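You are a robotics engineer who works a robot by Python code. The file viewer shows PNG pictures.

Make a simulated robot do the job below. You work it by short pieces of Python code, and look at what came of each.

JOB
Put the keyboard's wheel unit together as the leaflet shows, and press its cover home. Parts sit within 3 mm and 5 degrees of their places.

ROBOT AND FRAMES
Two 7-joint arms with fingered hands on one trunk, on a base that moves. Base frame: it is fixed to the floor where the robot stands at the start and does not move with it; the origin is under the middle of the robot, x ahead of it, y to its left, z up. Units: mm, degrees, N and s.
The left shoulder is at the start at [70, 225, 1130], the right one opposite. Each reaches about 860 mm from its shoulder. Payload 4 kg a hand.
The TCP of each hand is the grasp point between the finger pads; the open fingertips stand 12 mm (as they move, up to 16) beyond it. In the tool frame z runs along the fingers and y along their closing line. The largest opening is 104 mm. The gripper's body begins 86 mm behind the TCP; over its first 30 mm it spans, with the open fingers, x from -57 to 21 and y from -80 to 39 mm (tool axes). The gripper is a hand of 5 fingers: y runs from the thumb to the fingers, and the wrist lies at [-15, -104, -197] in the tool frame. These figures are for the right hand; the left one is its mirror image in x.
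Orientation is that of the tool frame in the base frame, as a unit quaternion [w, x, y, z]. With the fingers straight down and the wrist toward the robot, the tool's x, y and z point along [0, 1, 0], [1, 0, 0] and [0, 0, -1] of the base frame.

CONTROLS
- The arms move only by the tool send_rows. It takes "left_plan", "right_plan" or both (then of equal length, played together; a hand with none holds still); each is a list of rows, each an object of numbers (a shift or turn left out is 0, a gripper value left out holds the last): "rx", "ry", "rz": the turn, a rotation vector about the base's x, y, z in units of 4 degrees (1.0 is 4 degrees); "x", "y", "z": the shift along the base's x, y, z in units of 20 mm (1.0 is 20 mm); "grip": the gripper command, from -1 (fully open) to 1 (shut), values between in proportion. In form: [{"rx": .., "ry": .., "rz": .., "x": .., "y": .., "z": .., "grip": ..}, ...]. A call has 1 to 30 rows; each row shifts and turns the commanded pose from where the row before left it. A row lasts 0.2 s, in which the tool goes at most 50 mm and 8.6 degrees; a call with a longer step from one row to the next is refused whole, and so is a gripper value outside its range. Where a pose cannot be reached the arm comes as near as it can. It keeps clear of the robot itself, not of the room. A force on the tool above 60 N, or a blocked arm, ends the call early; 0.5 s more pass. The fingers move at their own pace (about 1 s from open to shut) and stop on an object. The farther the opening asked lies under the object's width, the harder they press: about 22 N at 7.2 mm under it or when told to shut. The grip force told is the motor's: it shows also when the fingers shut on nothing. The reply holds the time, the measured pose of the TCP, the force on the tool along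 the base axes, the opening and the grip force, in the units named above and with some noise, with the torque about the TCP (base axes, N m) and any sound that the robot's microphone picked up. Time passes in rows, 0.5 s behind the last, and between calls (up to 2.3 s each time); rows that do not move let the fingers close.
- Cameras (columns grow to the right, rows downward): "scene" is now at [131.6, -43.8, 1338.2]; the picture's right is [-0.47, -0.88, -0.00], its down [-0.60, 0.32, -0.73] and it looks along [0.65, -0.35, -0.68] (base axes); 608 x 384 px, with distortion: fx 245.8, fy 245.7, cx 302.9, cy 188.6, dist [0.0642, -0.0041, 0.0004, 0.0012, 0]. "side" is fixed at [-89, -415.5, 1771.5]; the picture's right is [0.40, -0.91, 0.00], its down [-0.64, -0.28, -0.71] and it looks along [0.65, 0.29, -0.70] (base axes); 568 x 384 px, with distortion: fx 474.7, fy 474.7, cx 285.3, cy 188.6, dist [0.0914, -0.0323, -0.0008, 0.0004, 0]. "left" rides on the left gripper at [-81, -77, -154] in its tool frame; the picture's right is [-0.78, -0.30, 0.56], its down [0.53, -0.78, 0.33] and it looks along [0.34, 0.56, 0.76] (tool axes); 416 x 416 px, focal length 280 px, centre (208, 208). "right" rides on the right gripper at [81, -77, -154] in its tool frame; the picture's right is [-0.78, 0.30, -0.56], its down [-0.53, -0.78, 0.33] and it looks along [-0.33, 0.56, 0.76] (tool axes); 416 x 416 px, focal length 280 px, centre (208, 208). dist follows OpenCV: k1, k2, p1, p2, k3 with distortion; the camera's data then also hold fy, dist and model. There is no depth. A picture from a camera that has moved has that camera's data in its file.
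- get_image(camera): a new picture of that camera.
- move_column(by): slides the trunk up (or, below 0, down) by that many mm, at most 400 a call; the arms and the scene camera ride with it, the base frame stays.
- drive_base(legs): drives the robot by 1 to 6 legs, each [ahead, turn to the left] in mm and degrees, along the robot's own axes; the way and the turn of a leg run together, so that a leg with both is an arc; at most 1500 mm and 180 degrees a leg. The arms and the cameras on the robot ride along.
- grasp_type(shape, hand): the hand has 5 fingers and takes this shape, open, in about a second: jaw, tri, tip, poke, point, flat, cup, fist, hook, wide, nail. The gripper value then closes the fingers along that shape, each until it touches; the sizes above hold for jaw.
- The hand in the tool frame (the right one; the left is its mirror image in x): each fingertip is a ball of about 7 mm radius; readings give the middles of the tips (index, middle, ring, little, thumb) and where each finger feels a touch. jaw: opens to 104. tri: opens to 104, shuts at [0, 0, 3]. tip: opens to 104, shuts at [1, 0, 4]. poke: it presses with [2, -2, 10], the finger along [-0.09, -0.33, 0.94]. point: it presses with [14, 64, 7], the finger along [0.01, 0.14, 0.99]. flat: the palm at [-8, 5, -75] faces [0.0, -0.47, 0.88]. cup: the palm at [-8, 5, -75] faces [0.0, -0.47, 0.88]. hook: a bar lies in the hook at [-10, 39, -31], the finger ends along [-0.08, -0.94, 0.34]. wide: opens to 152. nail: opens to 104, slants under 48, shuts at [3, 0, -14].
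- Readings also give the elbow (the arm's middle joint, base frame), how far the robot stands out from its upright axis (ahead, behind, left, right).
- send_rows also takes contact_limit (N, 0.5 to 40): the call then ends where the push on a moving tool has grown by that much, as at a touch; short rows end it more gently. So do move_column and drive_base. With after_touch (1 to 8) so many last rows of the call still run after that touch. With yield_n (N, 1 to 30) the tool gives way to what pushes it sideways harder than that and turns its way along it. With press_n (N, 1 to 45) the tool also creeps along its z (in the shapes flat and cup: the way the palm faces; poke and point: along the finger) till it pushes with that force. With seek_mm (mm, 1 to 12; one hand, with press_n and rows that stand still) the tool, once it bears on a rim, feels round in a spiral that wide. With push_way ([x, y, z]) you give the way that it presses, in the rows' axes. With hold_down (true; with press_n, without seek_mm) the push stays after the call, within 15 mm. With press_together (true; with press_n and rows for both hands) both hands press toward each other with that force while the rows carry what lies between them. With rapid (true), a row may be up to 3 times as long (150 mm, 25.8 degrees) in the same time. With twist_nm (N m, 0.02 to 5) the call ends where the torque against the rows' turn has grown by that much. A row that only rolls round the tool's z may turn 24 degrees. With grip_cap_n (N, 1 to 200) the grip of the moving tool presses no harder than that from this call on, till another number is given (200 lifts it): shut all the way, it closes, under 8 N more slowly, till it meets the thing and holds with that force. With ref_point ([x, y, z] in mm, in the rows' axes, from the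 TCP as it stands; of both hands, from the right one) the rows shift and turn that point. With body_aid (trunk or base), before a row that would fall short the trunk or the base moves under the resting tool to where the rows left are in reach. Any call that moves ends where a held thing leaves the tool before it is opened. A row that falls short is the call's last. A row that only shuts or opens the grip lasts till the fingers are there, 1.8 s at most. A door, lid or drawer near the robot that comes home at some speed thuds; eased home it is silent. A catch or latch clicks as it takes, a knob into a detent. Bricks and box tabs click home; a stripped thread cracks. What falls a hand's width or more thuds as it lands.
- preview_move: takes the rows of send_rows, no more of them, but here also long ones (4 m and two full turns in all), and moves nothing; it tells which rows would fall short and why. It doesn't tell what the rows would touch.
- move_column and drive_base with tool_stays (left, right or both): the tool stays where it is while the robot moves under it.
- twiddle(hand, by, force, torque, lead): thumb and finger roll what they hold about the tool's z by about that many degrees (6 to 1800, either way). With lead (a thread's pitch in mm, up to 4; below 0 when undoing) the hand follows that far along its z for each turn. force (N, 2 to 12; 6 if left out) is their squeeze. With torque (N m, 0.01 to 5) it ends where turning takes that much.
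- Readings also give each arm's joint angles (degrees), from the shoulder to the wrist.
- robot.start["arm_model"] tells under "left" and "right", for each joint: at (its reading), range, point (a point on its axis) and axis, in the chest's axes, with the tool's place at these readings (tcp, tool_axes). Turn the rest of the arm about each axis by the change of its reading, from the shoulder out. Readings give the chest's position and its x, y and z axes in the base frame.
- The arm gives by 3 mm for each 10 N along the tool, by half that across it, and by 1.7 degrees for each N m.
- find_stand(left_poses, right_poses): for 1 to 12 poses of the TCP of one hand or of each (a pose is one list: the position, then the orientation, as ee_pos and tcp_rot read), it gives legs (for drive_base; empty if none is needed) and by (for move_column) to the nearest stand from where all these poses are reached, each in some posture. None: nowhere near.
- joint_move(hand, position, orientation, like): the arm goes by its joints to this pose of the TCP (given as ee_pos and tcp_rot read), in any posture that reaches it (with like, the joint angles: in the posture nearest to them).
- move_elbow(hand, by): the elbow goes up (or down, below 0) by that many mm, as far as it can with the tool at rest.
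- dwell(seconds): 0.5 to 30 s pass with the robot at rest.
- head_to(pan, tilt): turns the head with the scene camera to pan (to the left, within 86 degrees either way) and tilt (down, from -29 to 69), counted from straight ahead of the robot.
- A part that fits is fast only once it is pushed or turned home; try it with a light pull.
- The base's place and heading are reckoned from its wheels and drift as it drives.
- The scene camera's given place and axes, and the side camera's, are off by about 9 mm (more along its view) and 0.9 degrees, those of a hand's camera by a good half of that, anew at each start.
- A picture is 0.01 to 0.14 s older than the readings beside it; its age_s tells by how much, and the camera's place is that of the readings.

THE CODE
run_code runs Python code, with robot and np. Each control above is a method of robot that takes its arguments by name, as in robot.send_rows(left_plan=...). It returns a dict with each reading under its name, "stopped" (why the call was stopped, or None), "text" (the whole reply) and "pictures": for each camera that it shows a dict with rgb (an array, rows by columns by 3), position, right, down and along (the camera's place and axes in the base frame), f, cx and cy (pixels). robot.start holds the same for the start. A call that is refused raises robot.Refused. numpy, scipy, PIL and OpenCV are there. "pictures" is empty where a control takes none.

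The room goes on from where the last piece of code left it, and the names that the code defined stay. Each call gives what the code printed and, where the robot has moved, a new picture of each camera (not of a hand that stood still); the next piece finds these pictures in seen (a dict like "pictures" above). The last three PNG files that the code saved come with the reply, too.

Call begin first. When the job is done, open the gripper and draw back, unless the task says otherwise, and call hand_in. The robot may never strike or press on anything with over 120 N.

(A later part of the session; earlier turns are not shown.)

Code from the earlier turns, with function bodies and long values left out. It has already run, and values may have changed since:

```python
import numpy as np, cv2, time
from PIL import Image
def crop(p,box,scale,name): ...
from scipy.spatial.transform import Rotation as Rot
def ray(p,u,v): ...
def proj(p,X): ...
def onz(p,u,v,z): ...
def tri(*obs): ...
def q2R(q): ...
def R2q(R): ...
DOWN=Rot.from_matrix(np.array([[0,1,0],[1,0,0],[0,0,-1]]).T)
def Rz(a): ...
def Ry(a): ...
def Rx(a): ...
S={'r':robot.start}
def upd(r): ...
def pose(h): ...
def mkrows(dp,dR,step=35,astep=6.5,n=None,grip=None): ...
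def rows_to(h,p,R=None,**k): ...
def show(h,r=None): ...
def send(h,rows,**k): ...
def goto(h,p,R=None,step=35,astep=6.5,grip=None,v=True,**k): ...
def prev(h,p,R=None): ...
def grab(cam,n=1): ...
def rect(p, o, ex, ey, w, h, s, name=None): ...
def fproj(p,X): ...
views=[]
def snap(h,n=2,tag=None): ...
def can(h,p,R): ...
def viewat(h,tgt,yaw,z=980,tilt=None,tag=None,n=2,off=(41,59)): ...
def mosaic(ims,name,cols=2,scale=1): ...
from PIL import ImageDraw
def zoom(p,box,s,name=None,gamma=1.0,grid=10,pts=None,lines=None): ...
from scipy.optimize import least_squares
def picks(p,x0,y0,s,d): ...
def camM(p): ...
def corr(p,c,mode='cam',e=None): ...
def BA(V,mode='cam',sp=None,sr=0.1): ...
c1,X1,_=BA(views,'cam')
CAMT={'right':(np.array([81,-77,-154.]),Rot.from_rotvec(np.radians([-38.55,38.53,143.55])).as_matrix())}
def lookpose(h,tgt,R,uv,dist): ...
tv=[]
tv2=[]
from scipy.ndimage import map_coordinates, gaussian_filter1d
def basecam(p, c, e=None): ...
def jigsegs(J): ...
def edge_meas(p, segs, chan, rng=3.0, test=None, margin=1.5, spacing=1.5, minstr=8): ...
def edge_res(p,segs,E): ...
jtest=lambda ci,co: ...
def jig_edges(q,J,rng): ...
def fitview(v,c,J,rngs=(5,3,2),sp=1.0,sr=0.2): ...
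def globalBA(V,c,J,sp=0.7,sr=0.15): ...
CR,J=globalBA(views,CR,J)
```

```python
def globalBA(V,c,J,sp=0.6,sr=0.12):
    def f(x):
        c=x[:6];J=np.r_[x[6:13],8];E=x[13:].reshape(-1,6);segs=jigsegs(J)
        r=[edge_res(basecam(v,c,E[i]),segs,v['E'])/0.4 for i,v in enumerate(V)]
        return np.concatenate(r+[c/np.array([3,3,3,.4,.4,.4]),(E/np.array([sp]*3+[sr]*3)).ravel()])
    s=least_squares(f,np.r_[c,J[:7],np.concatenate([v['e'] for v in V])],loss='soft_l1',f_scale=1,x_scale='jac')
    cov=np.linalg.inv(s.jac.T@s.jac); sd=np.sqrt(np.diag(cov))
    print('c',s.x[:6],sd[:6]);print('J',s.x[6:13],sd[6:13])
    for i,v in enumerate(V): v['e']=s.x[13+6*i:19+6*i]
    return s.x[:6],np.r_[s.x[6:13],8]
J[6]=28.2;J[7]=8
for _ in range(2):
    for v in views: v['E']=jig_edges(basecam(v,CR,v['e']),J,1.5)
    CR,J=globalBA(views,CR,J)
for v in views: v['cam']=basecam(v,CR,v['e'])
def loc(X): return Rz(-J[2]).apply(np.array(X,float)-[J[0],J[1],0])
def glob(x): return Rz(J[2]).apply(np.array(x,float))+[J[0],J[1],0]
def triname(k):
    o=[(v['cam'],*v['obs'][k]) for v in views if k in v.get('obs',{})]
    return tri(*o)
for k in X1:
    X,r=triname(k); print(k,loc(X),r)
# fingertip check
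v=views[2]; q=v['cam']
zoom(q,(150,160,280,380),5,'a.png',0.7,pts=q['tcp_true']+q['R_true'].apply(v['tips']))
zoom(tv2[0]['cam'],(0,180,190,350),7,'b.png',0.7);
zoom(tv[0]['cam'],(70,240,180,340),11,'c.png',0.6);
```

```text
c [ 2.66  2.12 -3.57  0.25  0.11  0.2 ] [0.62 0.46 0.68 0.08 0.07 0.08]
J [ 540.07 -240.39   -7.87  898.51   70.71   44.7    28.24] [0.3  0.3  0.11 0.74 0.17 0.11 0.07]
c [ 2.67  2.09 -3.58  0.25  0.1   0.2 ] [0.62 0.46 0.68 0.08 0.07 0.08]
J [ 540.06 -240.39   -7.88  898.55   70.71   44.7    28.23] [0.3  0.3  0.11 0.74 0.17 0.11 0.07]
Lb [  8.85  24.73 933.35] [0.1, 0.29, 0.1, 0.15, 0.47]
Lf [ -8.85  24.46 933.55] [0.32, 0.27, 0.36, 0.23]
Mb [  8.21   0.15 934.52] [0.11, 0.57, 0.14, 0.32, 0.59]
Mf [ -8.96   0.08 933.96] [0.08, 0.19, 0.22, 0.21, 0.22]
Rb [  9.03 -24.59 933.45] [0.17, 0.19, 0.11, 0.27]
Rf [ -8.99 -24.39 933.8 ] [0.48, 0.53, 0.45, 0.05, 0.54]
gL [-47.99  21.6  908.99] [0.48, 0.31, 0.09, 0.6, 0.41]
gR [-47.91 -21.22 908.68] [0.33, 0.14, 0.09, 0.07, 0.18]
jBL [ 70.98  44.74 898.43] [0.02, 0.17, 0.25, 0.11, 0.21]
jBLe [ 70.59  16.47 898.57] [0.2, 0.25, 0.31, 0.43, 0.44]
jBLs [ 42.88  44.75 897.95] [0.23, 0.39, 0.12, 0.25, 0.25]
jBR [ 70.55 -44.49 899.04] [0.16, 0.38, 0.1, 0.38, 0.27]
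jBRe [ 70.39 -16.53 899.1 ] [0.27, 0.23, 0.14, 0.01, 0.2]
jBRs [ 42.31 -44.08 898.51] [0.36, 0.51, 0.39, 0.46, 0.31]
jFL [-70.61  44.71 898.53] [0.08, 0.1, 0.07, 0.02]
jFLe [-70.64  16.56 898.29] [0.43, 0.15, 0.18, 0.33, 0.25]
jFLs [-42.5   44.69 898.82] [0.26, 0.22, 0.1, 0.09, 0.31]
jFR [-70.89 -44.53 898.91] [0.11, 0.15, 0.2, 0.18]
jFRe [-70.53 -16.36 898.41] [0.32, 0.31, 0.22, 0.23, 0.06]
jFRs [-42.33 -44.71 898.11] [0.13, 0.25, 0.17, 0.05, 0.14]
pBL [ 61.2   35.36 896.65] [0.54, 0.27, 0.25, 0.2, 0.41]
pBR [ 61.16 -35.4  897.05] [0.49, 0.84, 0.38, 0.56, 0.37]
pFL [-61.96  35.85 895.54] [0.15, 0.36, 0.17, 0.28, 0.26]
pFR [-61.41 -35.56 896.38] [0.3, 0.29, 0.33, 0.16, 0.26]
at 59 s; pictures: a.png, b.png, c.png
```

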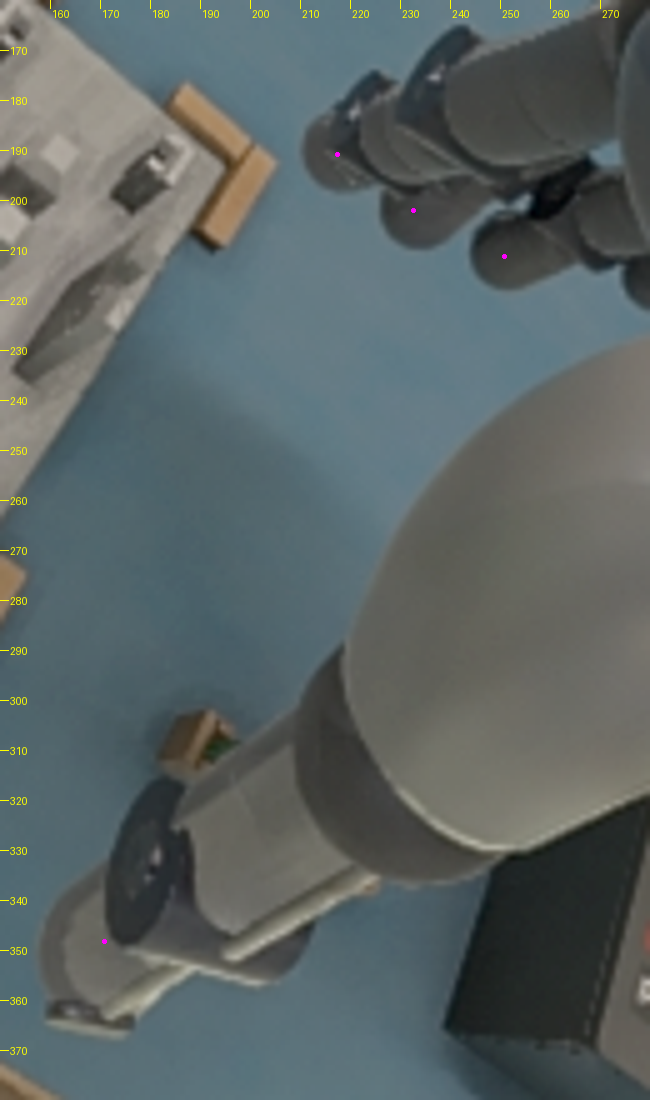

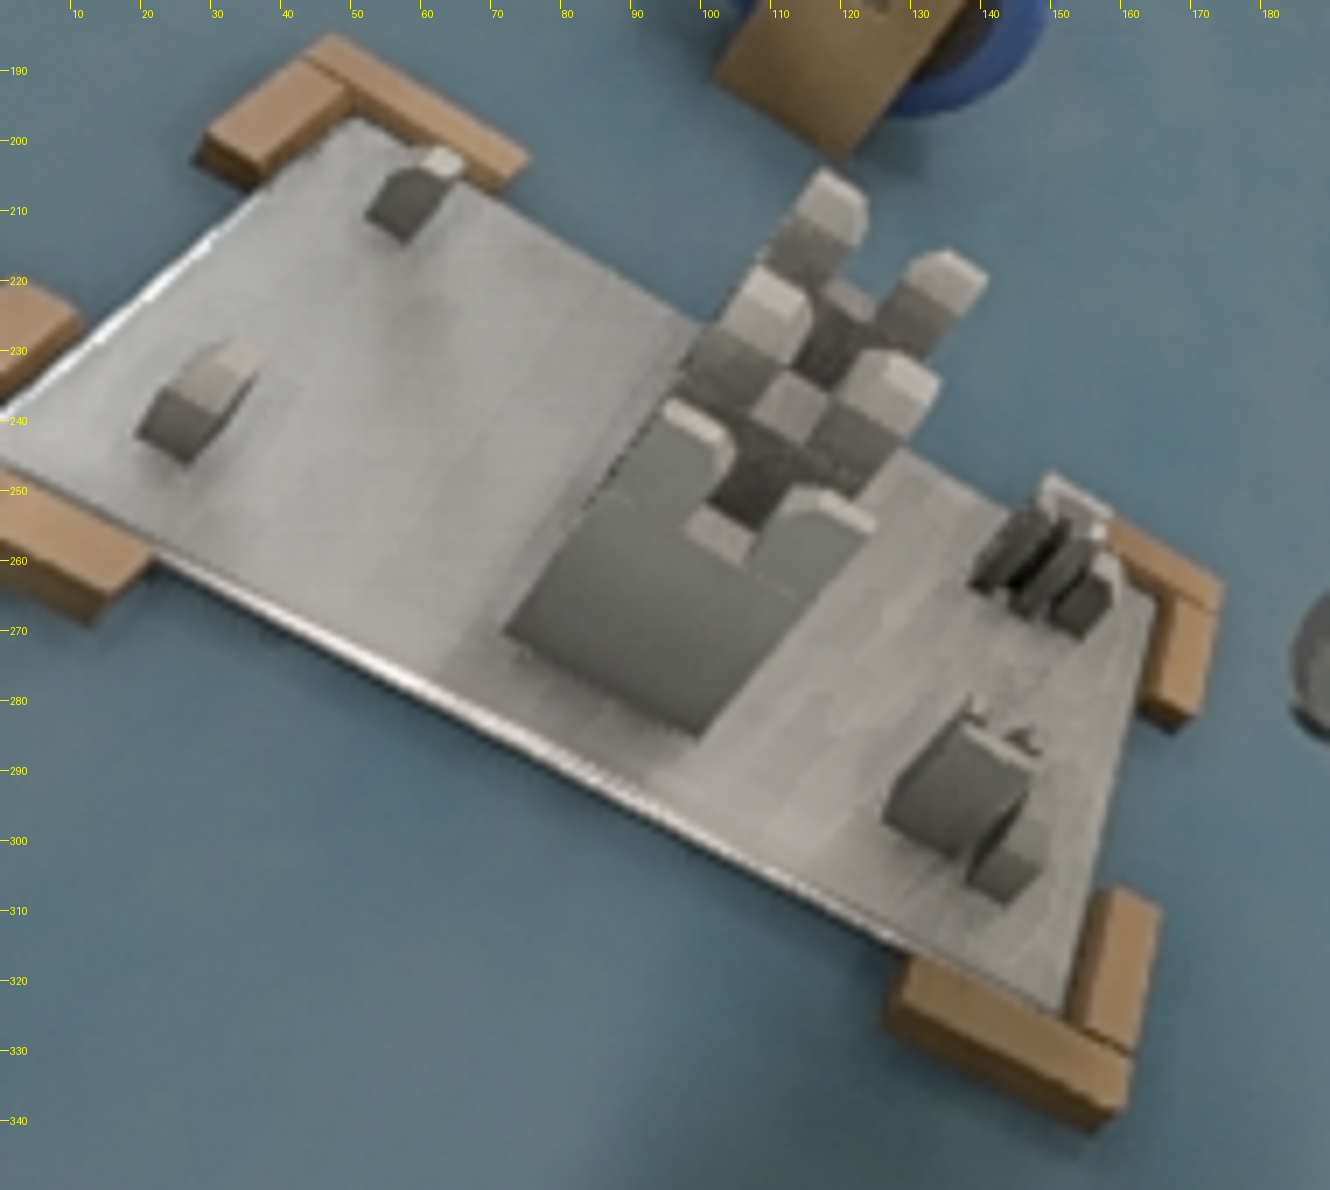

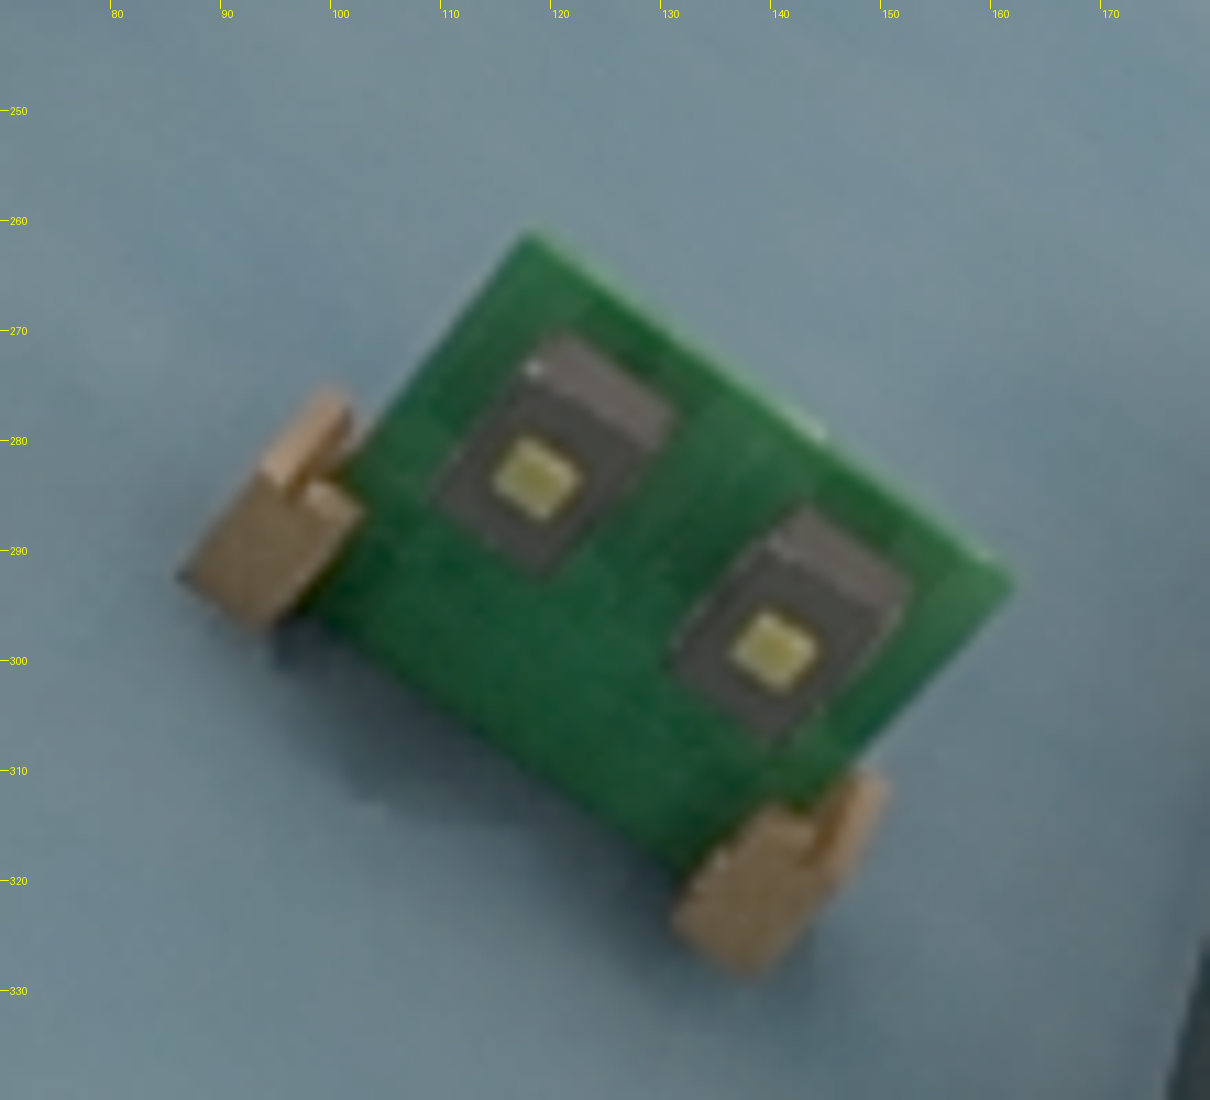

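```python
C=lambda i:views[i]['cam']
def T(*o):
    X,r=tri(*[(C(i),x0+u/s,y0+v/s) for i,(x0,y0,s),(u,v) in o]); return loc(X),r
B1=(70,110,8);B2=(40,130,8);B3=(40,165,8);B0=(0,110,8);B13=(0,180,7)
print('L wall front',T((1,B1,(393,308)),(2,B2,(870,281)),(3,B3,(1083,246))))
print('L wall back',T((1,B1,(380,230)),(2,B2,(903,243)),(3,B3,(1143,246))))
print('L lug front',T((1,B1,(425,312)),(2,B2,(895,303)),(0,B0,(826,272))))
print('L lug back',T((1,B1,(417,250)),(0,B0,(860,237)),(13,B13,(1098,530))))
print('R lug front',T((1,B1,(722,361)),(2,B2,(1131,501)),(0,B0,(1050,458))))
def lrect(q,o,ex,ey,w,h,s,gamma=0.8,grid=5,marks=None):
    im=rect(q,glob(o),Rz(J[2]).apply(ex),Rz(J[2]).apply(ey),w,h,s)
    im=Image.fromarray((255*(im/255.)**gamma).astype(np.uint8)); d=ImageDraw.Draw(im)
    ax=int(np.argmax(np.abs(ex)));ay=int(np.argmax(np.abs(ey)))
    for k in range(-1000,1100,grid):
        X=(k-o[ax])*np.sign(ex[ax])*s
        if 0<X<w*s: d.line([(X,0),(X,7)],fill=(255,255,0)); d.text((X+2,7),str(k),fill=(255,255,0))
        Y=(k-o[ay])*np.sign(ey[ay])*s
        if 0<Y<h*s: d.line([(0,Y),(7,Y)],fill=(255,255,0)); d.text((9,Y-5),str(k),fill=(255,255,0))
    if marks is not None:
        for L in marks:
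            d.line([(float((np.array(a)-o)@np.array(ex)*s),float((np.array(a)-o)@np.array(ey)*s)) for a in L],fill=(255,0,255))
    return np.array(im)
ims=[lrect(C(i),[60,35,912.5],[0,-1,0],[-1,0,0],70,32,10) for i in (0,1,2,3,5,8,9,13)]
mosaic(ims,'a.png',2)
```

```text
L wall front (array([ 34.46,  23.11, 915.63]), [0.17, 0.09, 0.14])
L wall back (array([ 44.5 ,  23.45, 913.91]), [0.86, 0.78, 0.34])
L lug front (array([ 35.62,  18.87, 913.82]), [0.06, 0.26, 0.2])
L lug back (array([ 43.18,  19.25, 914.32]), [0.29, 0.23, 0.16])
R lug front (array([ 35.07, -18.42, 915.06]), [0.09, 0.24, 0.18])
at 59 s; pictures: a.png
```

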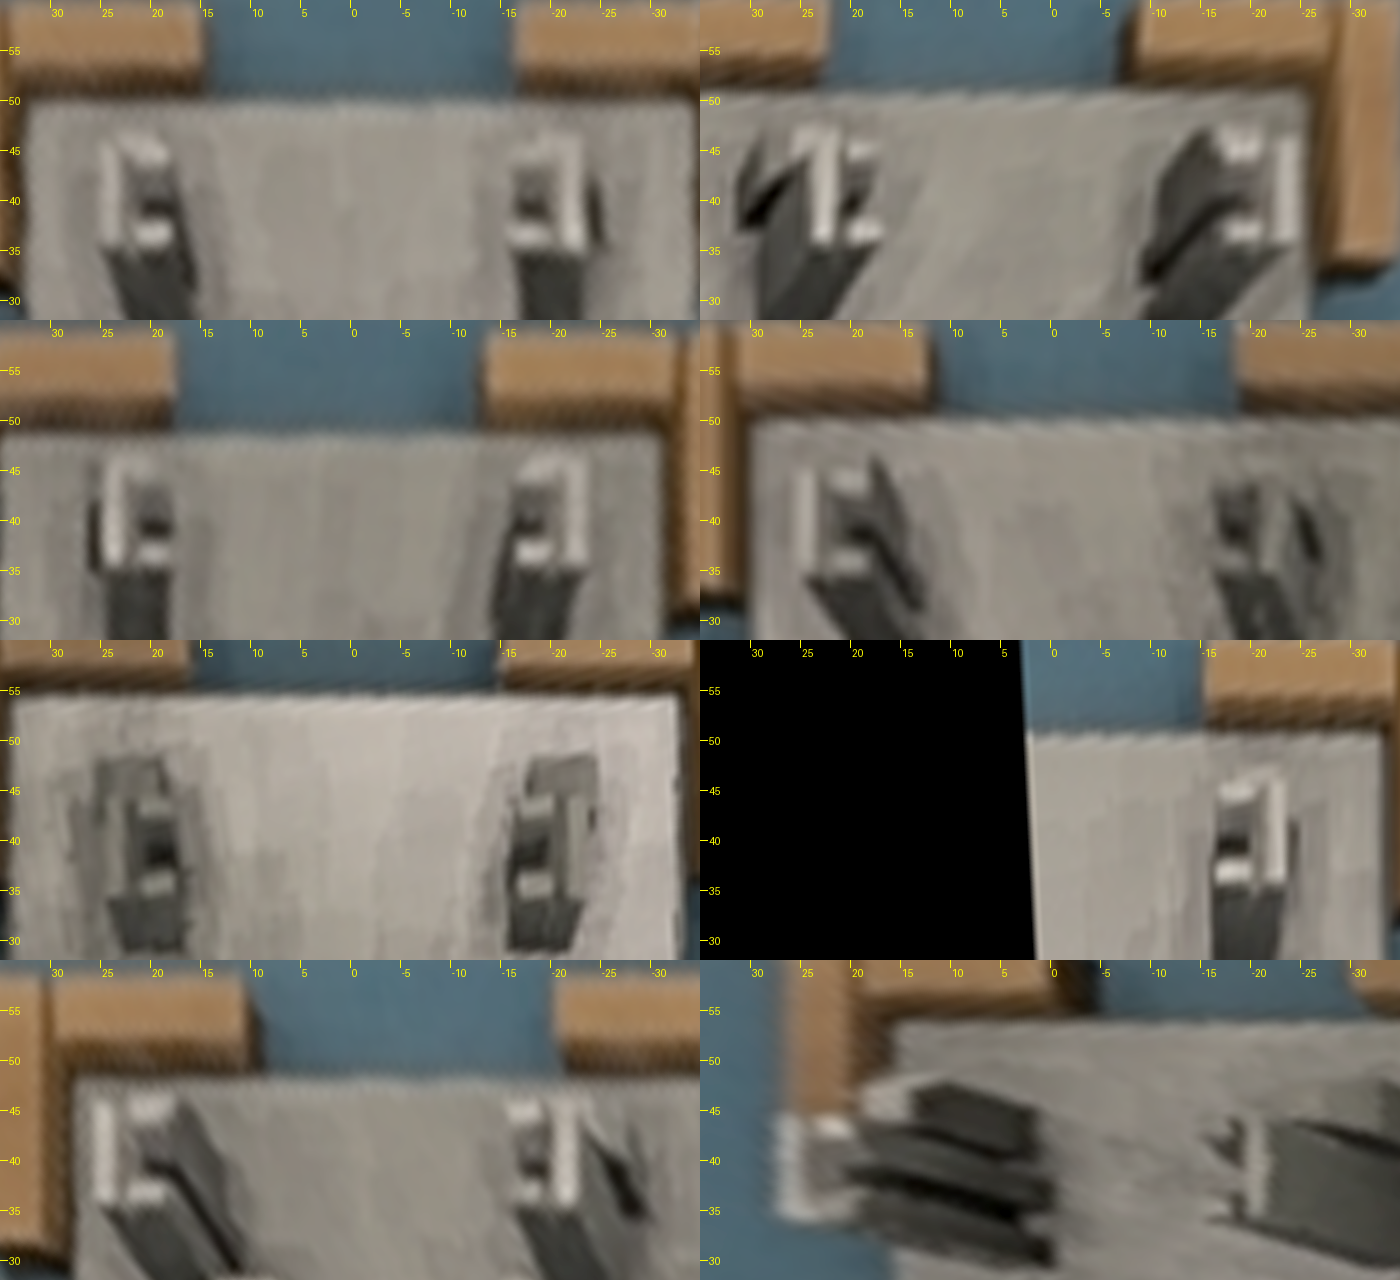

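```python
ims=[lrect(C(i),[55,35,914.7],[0,-1,0],[-1,0,0],70,26,10,marks=[[(39.2,30,0),(39.2,-30,0)],[(50,23,0),(30,23,0)],[(50,-23,0),(30,-23,0)]]) for i in (0,1,2,3,5,8,9,13)]
mosaic(ims,'a.png',2)
def zoomat(i,X,half,s,gamma=0.6,**k):
    q=C(i) if isinstance(i,int) else i
    u,v=fproj(q,X)[0]; box=(int(u)-half,int(v)-half,int(u)+half,int(v)+half)
    print(i if isinstance(i,int) else '',box); return zoom(q,box,s,None,gamma,**k)
bc=[500,-338,912]
mosaic([zoomat(i,bc,40,8) for i in (8,9,10,14)],'b.png',2)
```

```text
8 (94, 169, 174, 249)
9 (81, 167, 161, 247)
10 (81, 164, 161, 244)
14 (78, 208, 158, 288)
at 59 s; pictures: a.png, b.png
```

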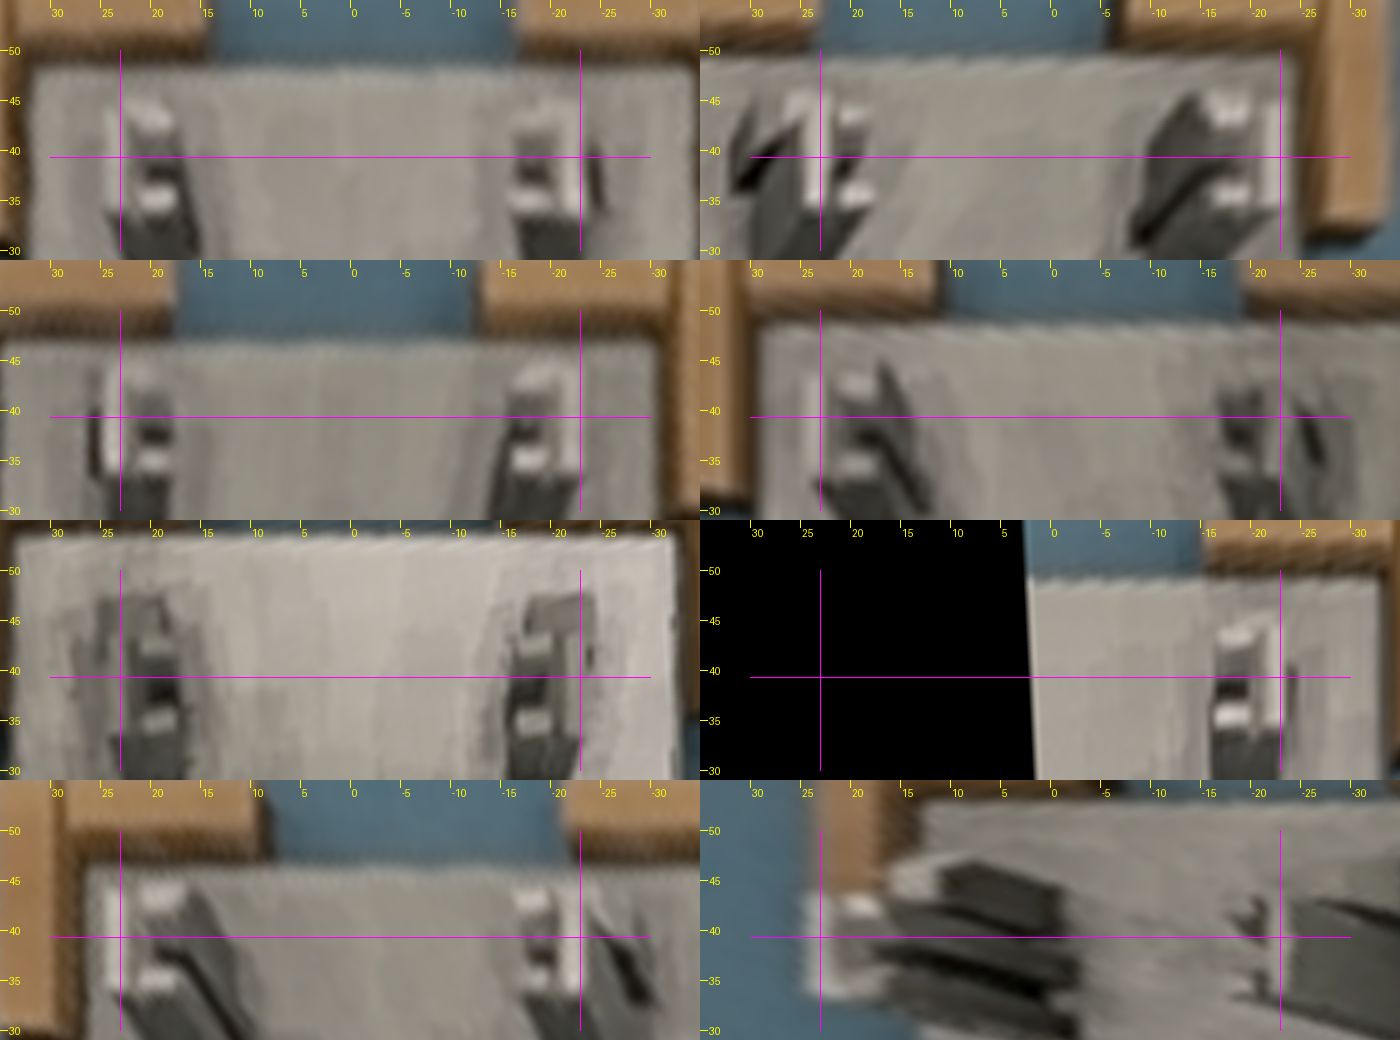

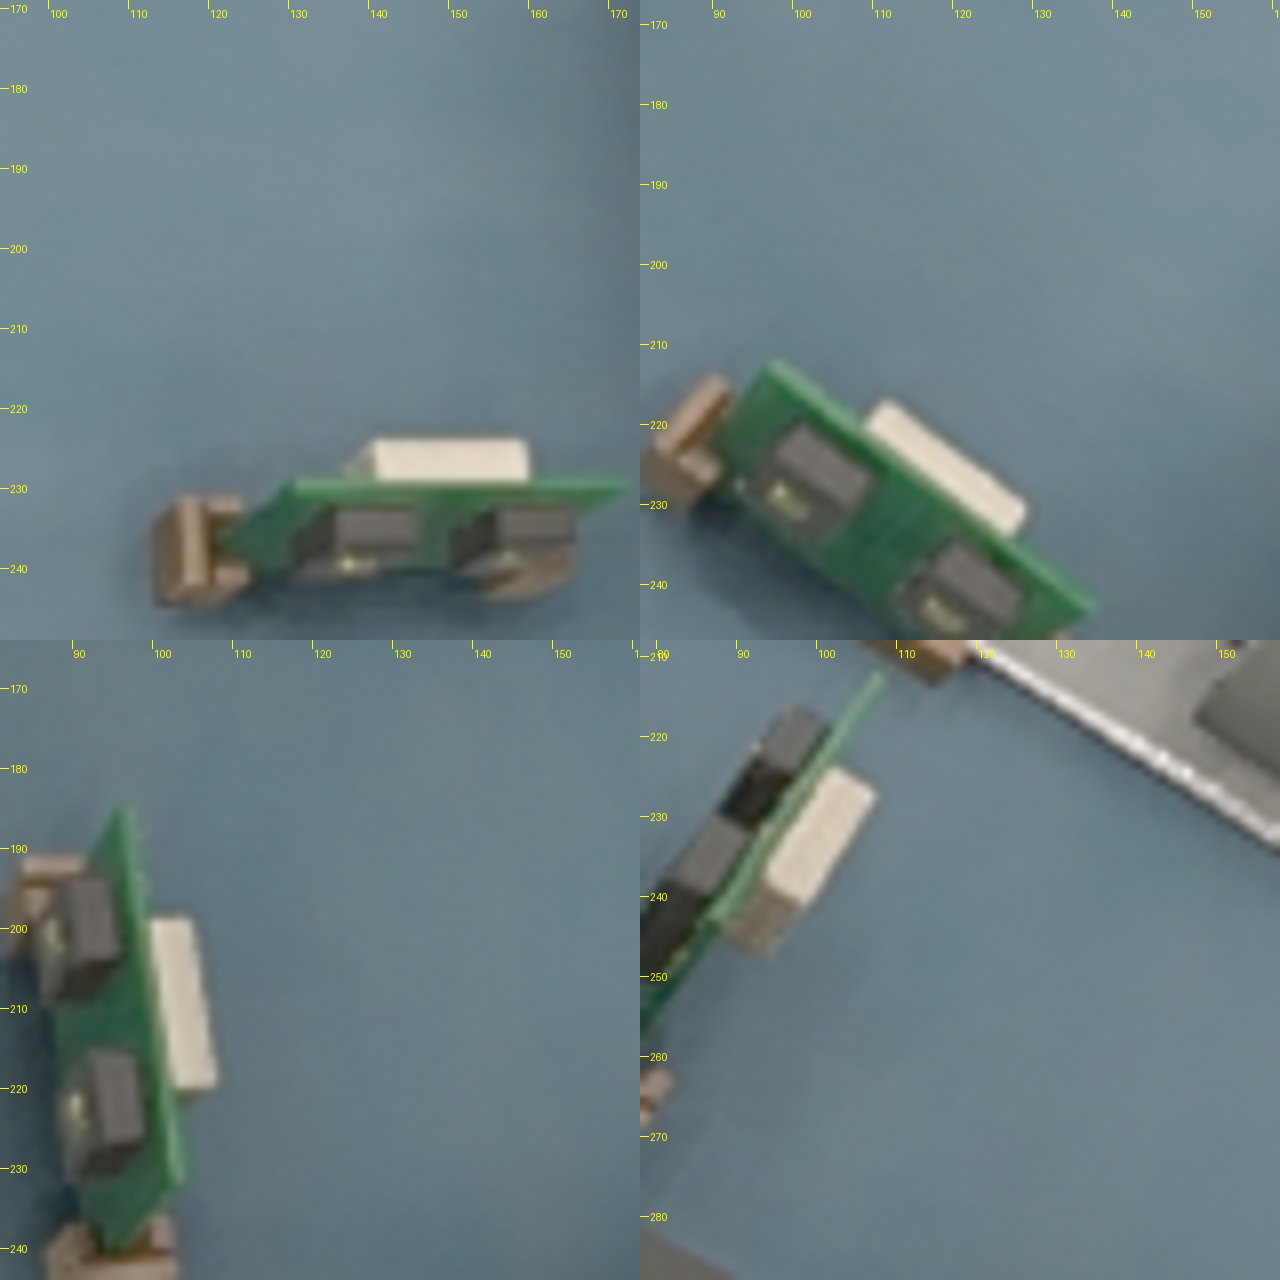

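```python
def TG(*o):
    X,r=tri(*[(C(i) if isinstance(i,int) else i,x0+u/s,y0+v/s) for i,(x0,y0,s),(u,v) in o]); return X,r
b8=(94,169,8);b9=(81,167,8);b10=(81,164,8);b14=(78,208,8);b11=(70,240,11)
TL=TG((8,b8,(290,486)),(9,b9,(132,364)),(10,b10,(125,165)),(14,b14,(240,35)),(11,b11,(530,231)))
TR=TG((8,b8,(632,486)),(9,b9,(456,608)),(10,b10,(179,547)),(14,b14,(72,280)),(11,b11,(1015,581)))
print(TL,TR); bt=(TL[0]+TR[0])/2; d=TL[0]-TR[0]; byaw=np.degrees(np.arctan2(-d[0],d[1])); print(bt,np.linalg.norm(d),byaw)
bl=lambda X:Rz(-byaw).apply(X-bt)
for nm,o in dict(conBL=((8,b8,(374,440)),(9,b9,(246,398)),(10,b10,(191,278)),(14,b14,(237,151))),conBR=((8,b8,(526,440)),(9,b9,(388,507)),(10,b10,(218,447)),(14,b14,(163,268))),
  goldL=((8,b8,(350,565)),(9,b9,(147,498)),(10,b10,(53,297)),(11,b11,(537,479))),goldR=((9,b9,(302,614)),(10,b10,(76,466)),(11,b11,(774,651))),
  potLfl=((8,b8,(337,540)),(9,b9,(132,452)),(11,b11,(527,370))),potLfr=((8,b8,(419,540)),(9,b9,(206,508)),(11,b11,(652,456)))).items():
    X,r=TG(*o); print(nm,bl(X),r)
def prect(q,o,ex,ey,w,h,s,gamma=0.6,grid=5,org=(0,0)):
    im=rect(q,o,ex,ey,w,h,s); im=Image.fromarray((255*(im/255.)**gamma).astype(np.uint8)); d=ImageDraw.Draw(im)
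    for k in range(0,int(w),grid): d.line([(k*s,0),(k*s,7)],fill=(255,255,0)); d.text((k*s+2,7),str(k+org[0]),fill=(255,255,0))
    for k in range(0,int(h),grid): d.line([(0,k*s),(7,k*s)],fill=(255,255,0)); d.text((9,k*s-5),str(k+org[1]),fill=(255,255,0))
    return np.array(im)
ex=Rz(byaw).apply([0,-1,0]);n=Rz(byaw).apply([1,0,0])
ims=[prect(C(i),bt-ex*30+[0,0,5]-n*0.8,ex,[0,0,-1],60,45,11,org=(-30,-5)) for i in (11,12)]
ims+=[prect(C(i),bt-ex*30+[0,0,5]-n*5.8,ex,[0,0,-1],60,45,11,org=(-30,-5)) for i in (11,12)]
mosaic(ims,'a.png',2)
o,dv=ray(C(14),78+127/8,208+317/8); t=((bt+n*5.8-o)@n)/(dv@n); print('con bottom',bl(o+dv*t))
t=((bt+ex*9-o)@ex)/(dv@ex); print('con bottom',bl(o+dv*t))
```

```text
(array([ 477.51, -322.8 ,  928.58]), [0.41, 0.3, 0.11, 0.17, 0.3]) (array([ 471.99, -362.15,  928.7 ]), [0.14, 0.2, 0.31, 0.11, 0.21])
[ 474.75 -342.47  928.64] 39.73617677300647 -7.987142863495691
conBL [ 6.15  9.15 -3.74] [0.06, 0.09, 0.12, 0.06]
conBR [ 6.35 -9.01 -4.1 ] [0.26, 0.31, 0.1, 0.16]
goldL [ -5.71   9.88 -10.85] [0.33, 0.29, 0.07, 0.59]
goldR [-6.13 -9.01 -9.95] [0.16, 0.6, 0.73]
potLfl [-4.89 14.07 -4.94] [0.34, 0.19, 0.16]
potLfr [-5.1   4.86 -4.53] [0.26, 0.49, 0.34]
con bottom [  5.8  -16.95  -3.62]
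con bottom [  6.37  -9.   -12.16]
at 59 s; pictures: a.png
```

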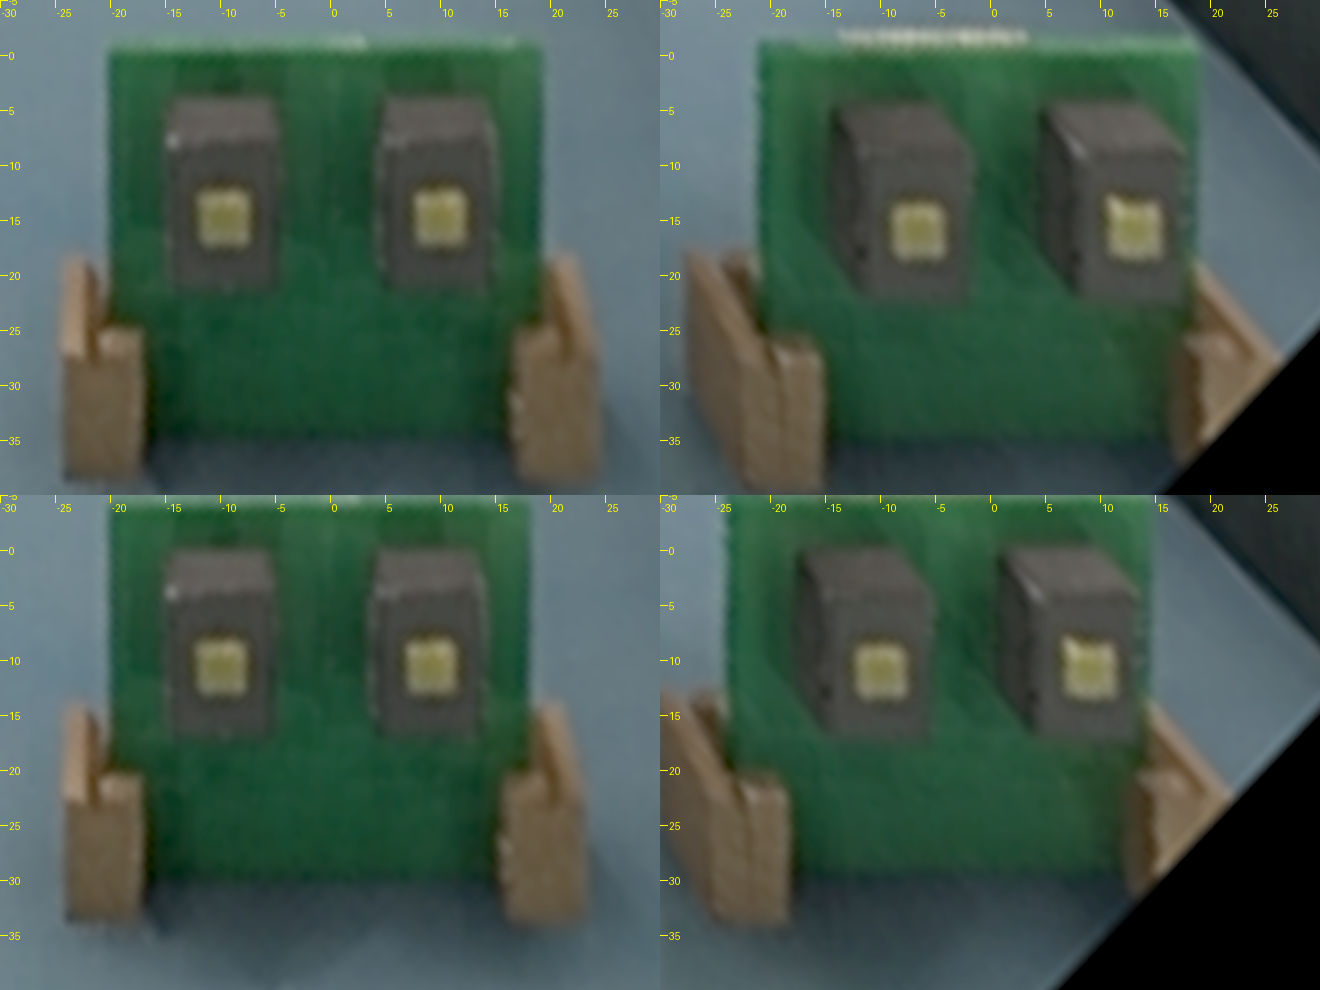

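```python
wb=[548,-140,925]; wr=[560,-65,925]
mosaic([zoomat(i,wb,45,7,0.7) for i in (7,6,5,15)],'a.png',2)
mosaic([zoomat(i,wr,45,7,0.7) for i in (7,6,5,3)],'b.png',2)
```

```text
7 (80, 175, 170, 265)
6 (80, 175, 170, 265)
5 (67, 172, 157, 262)
15 (74, 223, 164, 313)
7 (-2, 128, 88, 218)
6 (48, 101, 138, 191)
5 (90, 106, 180, 196)
3 (70, 4, 160, 94)
at 59 s; pictures: a.png, b.png
```

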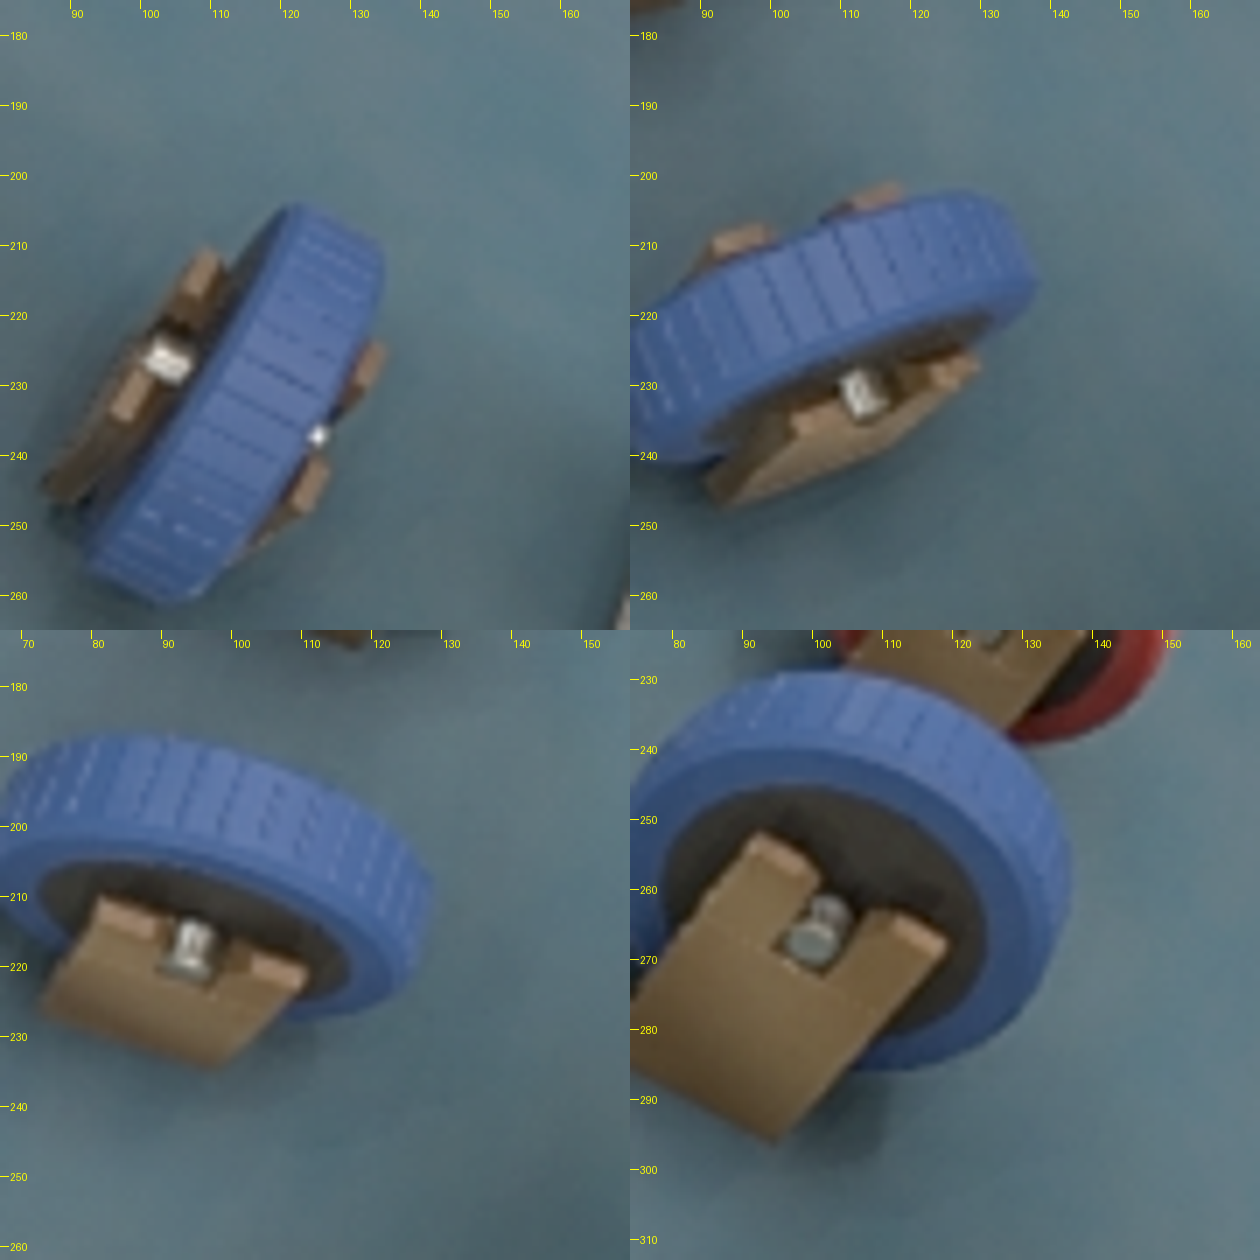

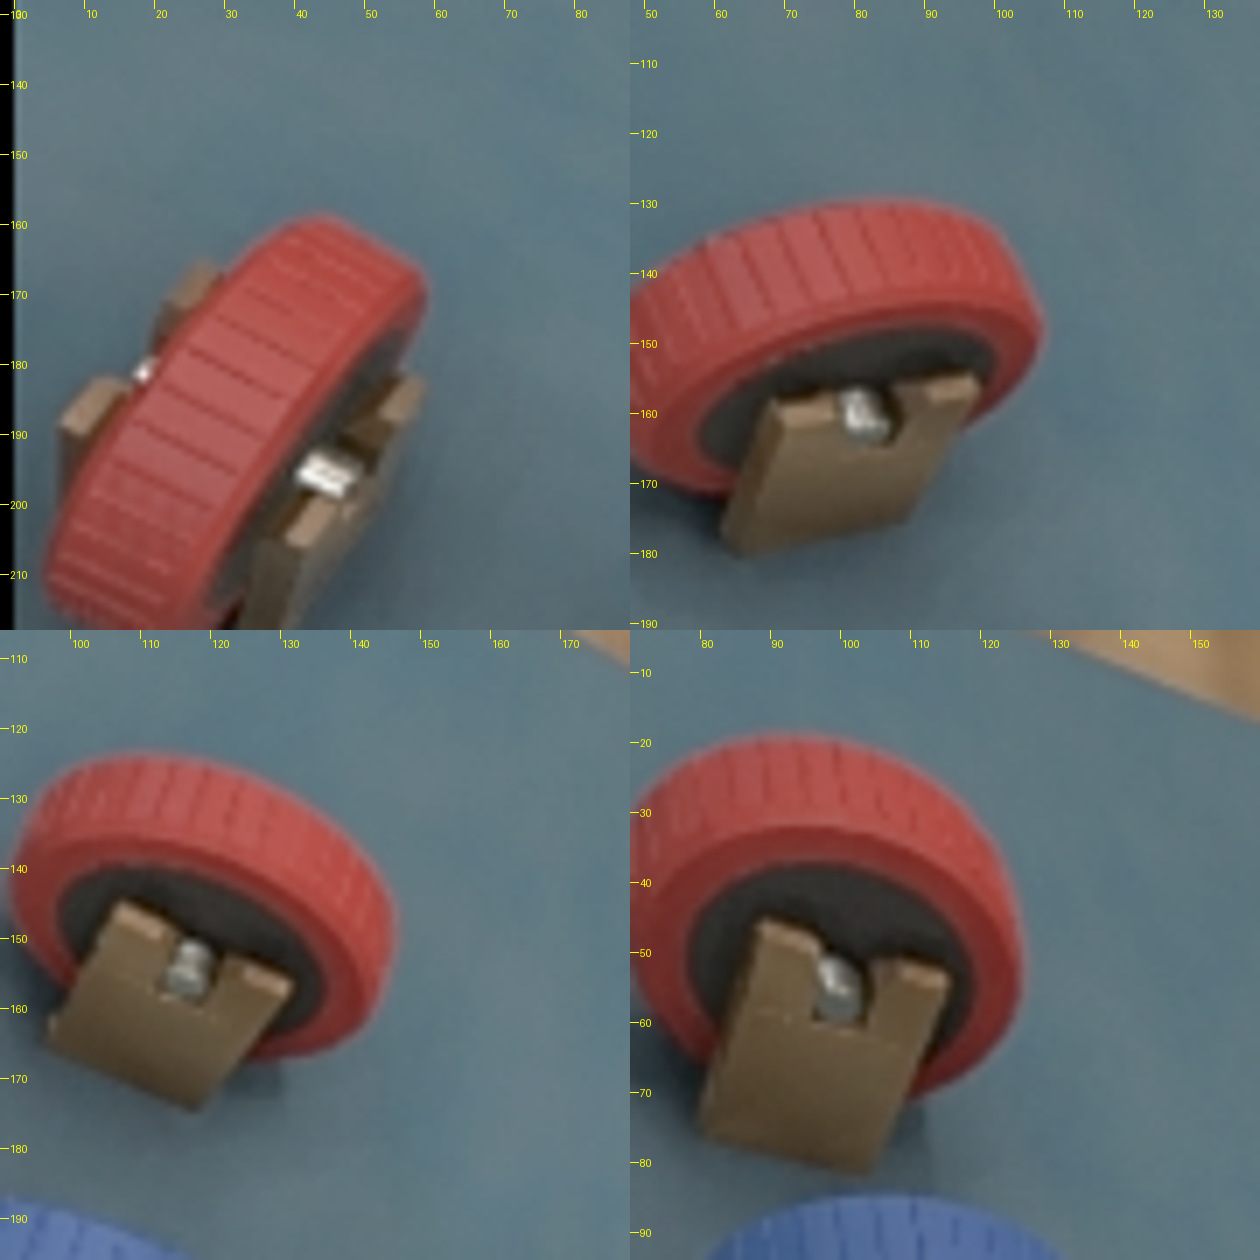

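```python
from scipy.spatial import ConvexHull
def wheel_pts(W,n=72,r=None,hw=None):
    c=W[:3]; Rm=(Rz(W[3])*Rx(W[4])).as_matrix(); r=W[5] if r is None else r; hw=W[6] if hw is None else hw
    a=np.linspace(0,2*np.pi,n,endpoint=False)
    P=np.concatenate([np.stack([r*np.cos(a),np.full(n,s*hw),r*np.sin(a)],1) for s in (1,-1)])
    return c+P@Rm.T
def hull_edges(q,P,chan,rng,test,minstr=2.0):
    uv=fproj(q,P); h=ConvexHull(uv).vertices; cen=uv.mean(0); out=[]; s=np.arange(-rng-2,rng+2.01,0.1); H,Wd=chan.shape
    for i,j in zip(h,np.roll(h,-1)):
        a,b=uv[i],uv[j]; L=np.linalg.norm(b-a)
        if L<0.3: continue
        d=(b-a)/L; n=np.array([-d[1],d[0]]); n*=np.sign(n@((a+b)/2-cen))
        k=max(1,int(L/2))
        for t in (np.arange(k)+.5)/k:
            m=a+(b-a)*t
            if not(rng+2<m[0]<Wd-rng-2 and rng+2<m[1]<H-rng-2): continue
            prof=np.mean([map_coordinates(chan,[m[1]+s*n[1]+o*d[1]-.5,m[0]+s*n[0]+o*d[0]-.5],order=1) for o in (-.7,0,.7)],0)
            g=-gaussian_filter1d(prof,7,order=1)*10; g[np.abs(s)>rng]=-1e9; jj=np.argmax(g)
            if g[jj]<minstr or abs(s[jj])>rng-.15: continue
            x=m+s[jj]*n
            ci=q['rgb'][int(np.clip(x[1]-2*n[1],0,H-1)),int(np.clip(x[0]-2*n[0],0,Wd-1))].astype(float); co=q['rgb'][int(np.clip(x[1]+3*n[1],0,H-1)),int(np.clip(x[0]+3*n[0],0,Wd-1))].astype(float)
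            if test(ci,co): out.append((i,j,t,x[0],x[1],n[0],n[1]))
    return np.array(out).reshape(-1,7)
def hull_res(q,P,E):
    if len(E)==0: return np.zeros(0)
    uv=fproj(q,P); a=uv[E[:,0].astype(int)]; b=uv[E[:,1].astype(int)]
    return ((a+(b-a)*E[:,2:3]-E[:,3:5])*E[:,5:7]).sum(1)
ismat=lambda c: c[2]>1.2*c[0] and c[2]<1.35*c[1] and c[1]>1.15*c[0]
isred=lambda c: c[0]>2*c[1] and c[0]>35
isblue=lambda c: c[2]>1.45*c[1] and c[2]>35
isgreen=lambda c: c[1]>1.25*c[0] and c[1]>1.15*c[2]
CH=dict(red=lambda im:im[...,0].astype(float)-im[...,1],blue=lambda im:im[...,2].astype(float)-im[...,1],green=lambda im:im[...,1].astype(float)-im[...,2])
IS=dict(red=isred,blue=isblue,green=isgreen)
def fit_wheel(cams,W,col,rngs=(8,5,3,2,1.5),prior=None,anybg=False):
    W=np.array(W,float); W0=W.copy(); prior=np.array(prior if prior is not None else [50,50,50,20,5,10,5])
    test=(lambda ci,co:IS[col](ci) and not IS[col](co)) if anybg else (lambda ci,co:IS[col](ci) and ismat(co))
    for rng in rngs:
        P=wheel_pts(W); Es=[hull_edges(q,P,CH[col](q['rgb']),rng,test) for q in cams]
        f=lambda w:np.concatenate([hull_res(q,wheel_pts(w),E)/0.4 for q,E in zip(cams,Es)]+[(w-W0)/prior])
        s=least_squares(f,W,loss='soft_l1',f_scale=1); W=s.x
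    print(col,W,[len(E) for E in Es],'med',np.median(np.abs(s.fun))*.4,'sd',np.sqrt(np.diag(np.linalg.inv(s.jac.T@s.jac))))
    return W
w7=(80,175,7);w5=(67,172,7);w15=(74,223,7)
print(TG((6,w7,(863-630,405)),(5,w5,(188,968-630)),(15,w15,(813-630,943-630))))
print(TG((6,(48,101,7),(873-630,428)),(5,(90,106,7),(186,975-630)),(3,(70,4,7),(840-630,1003-630))))
WB=fit_wheel([C(i) for i in (1,2,3,4,5,6,7,10,13,15)],[533,-134,921,-8,0,26,7],'blue')
WR=fit_wheel([C(i) for i in (3,4,5,6,7,13,15)],[548,-60,921,-8,0,26,7],'red')
def wl(W): P=wheel_pts(W); return [np.r_[P[:72],P[:1]],np.r_[P[72:],P[72:73]]]
mosaic([zoomat(i,W[:3],45,6,0.7,lines=wl(W)) for W in (WB,WR) for i in (7,5,15)],'a.png',3)
```

```text
(array([ 533.58, -144.28,  921.7 ]), [0.24, 0.36, 0.14])
(array([542.91, -75.45, 923.43]), [0.59, 0.35, 0.48])
blue [ 534.44 -133.97  923.26   -7.81   -1.     25.48    5.68] [20, 49, 64, 55, 69, 55, 48, 38, 41, 53] med 0.26914175655811434 sd [0.04 0.06 0.08 0.14 0.23 0.03 0.06]
red [544.33 -64.1  922.39  -8.52  -2.91  25.7    5.06] [65, 62, 66, 65, 53, 18, 60] med 0.19382340470208953 sd [0.05 0.08 0.1  0.23 0.49 0.05 0.15]
7 (68, 187, 158, 277)
5 (52, 163, 142, 253)
15 (59, 213, 149, 303)
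7 (-12, 145, 78, 235)
5 (74, 102, 164, 192)
15 (82, 171, 172, 261)
at 59 s; pictures: a.png
```

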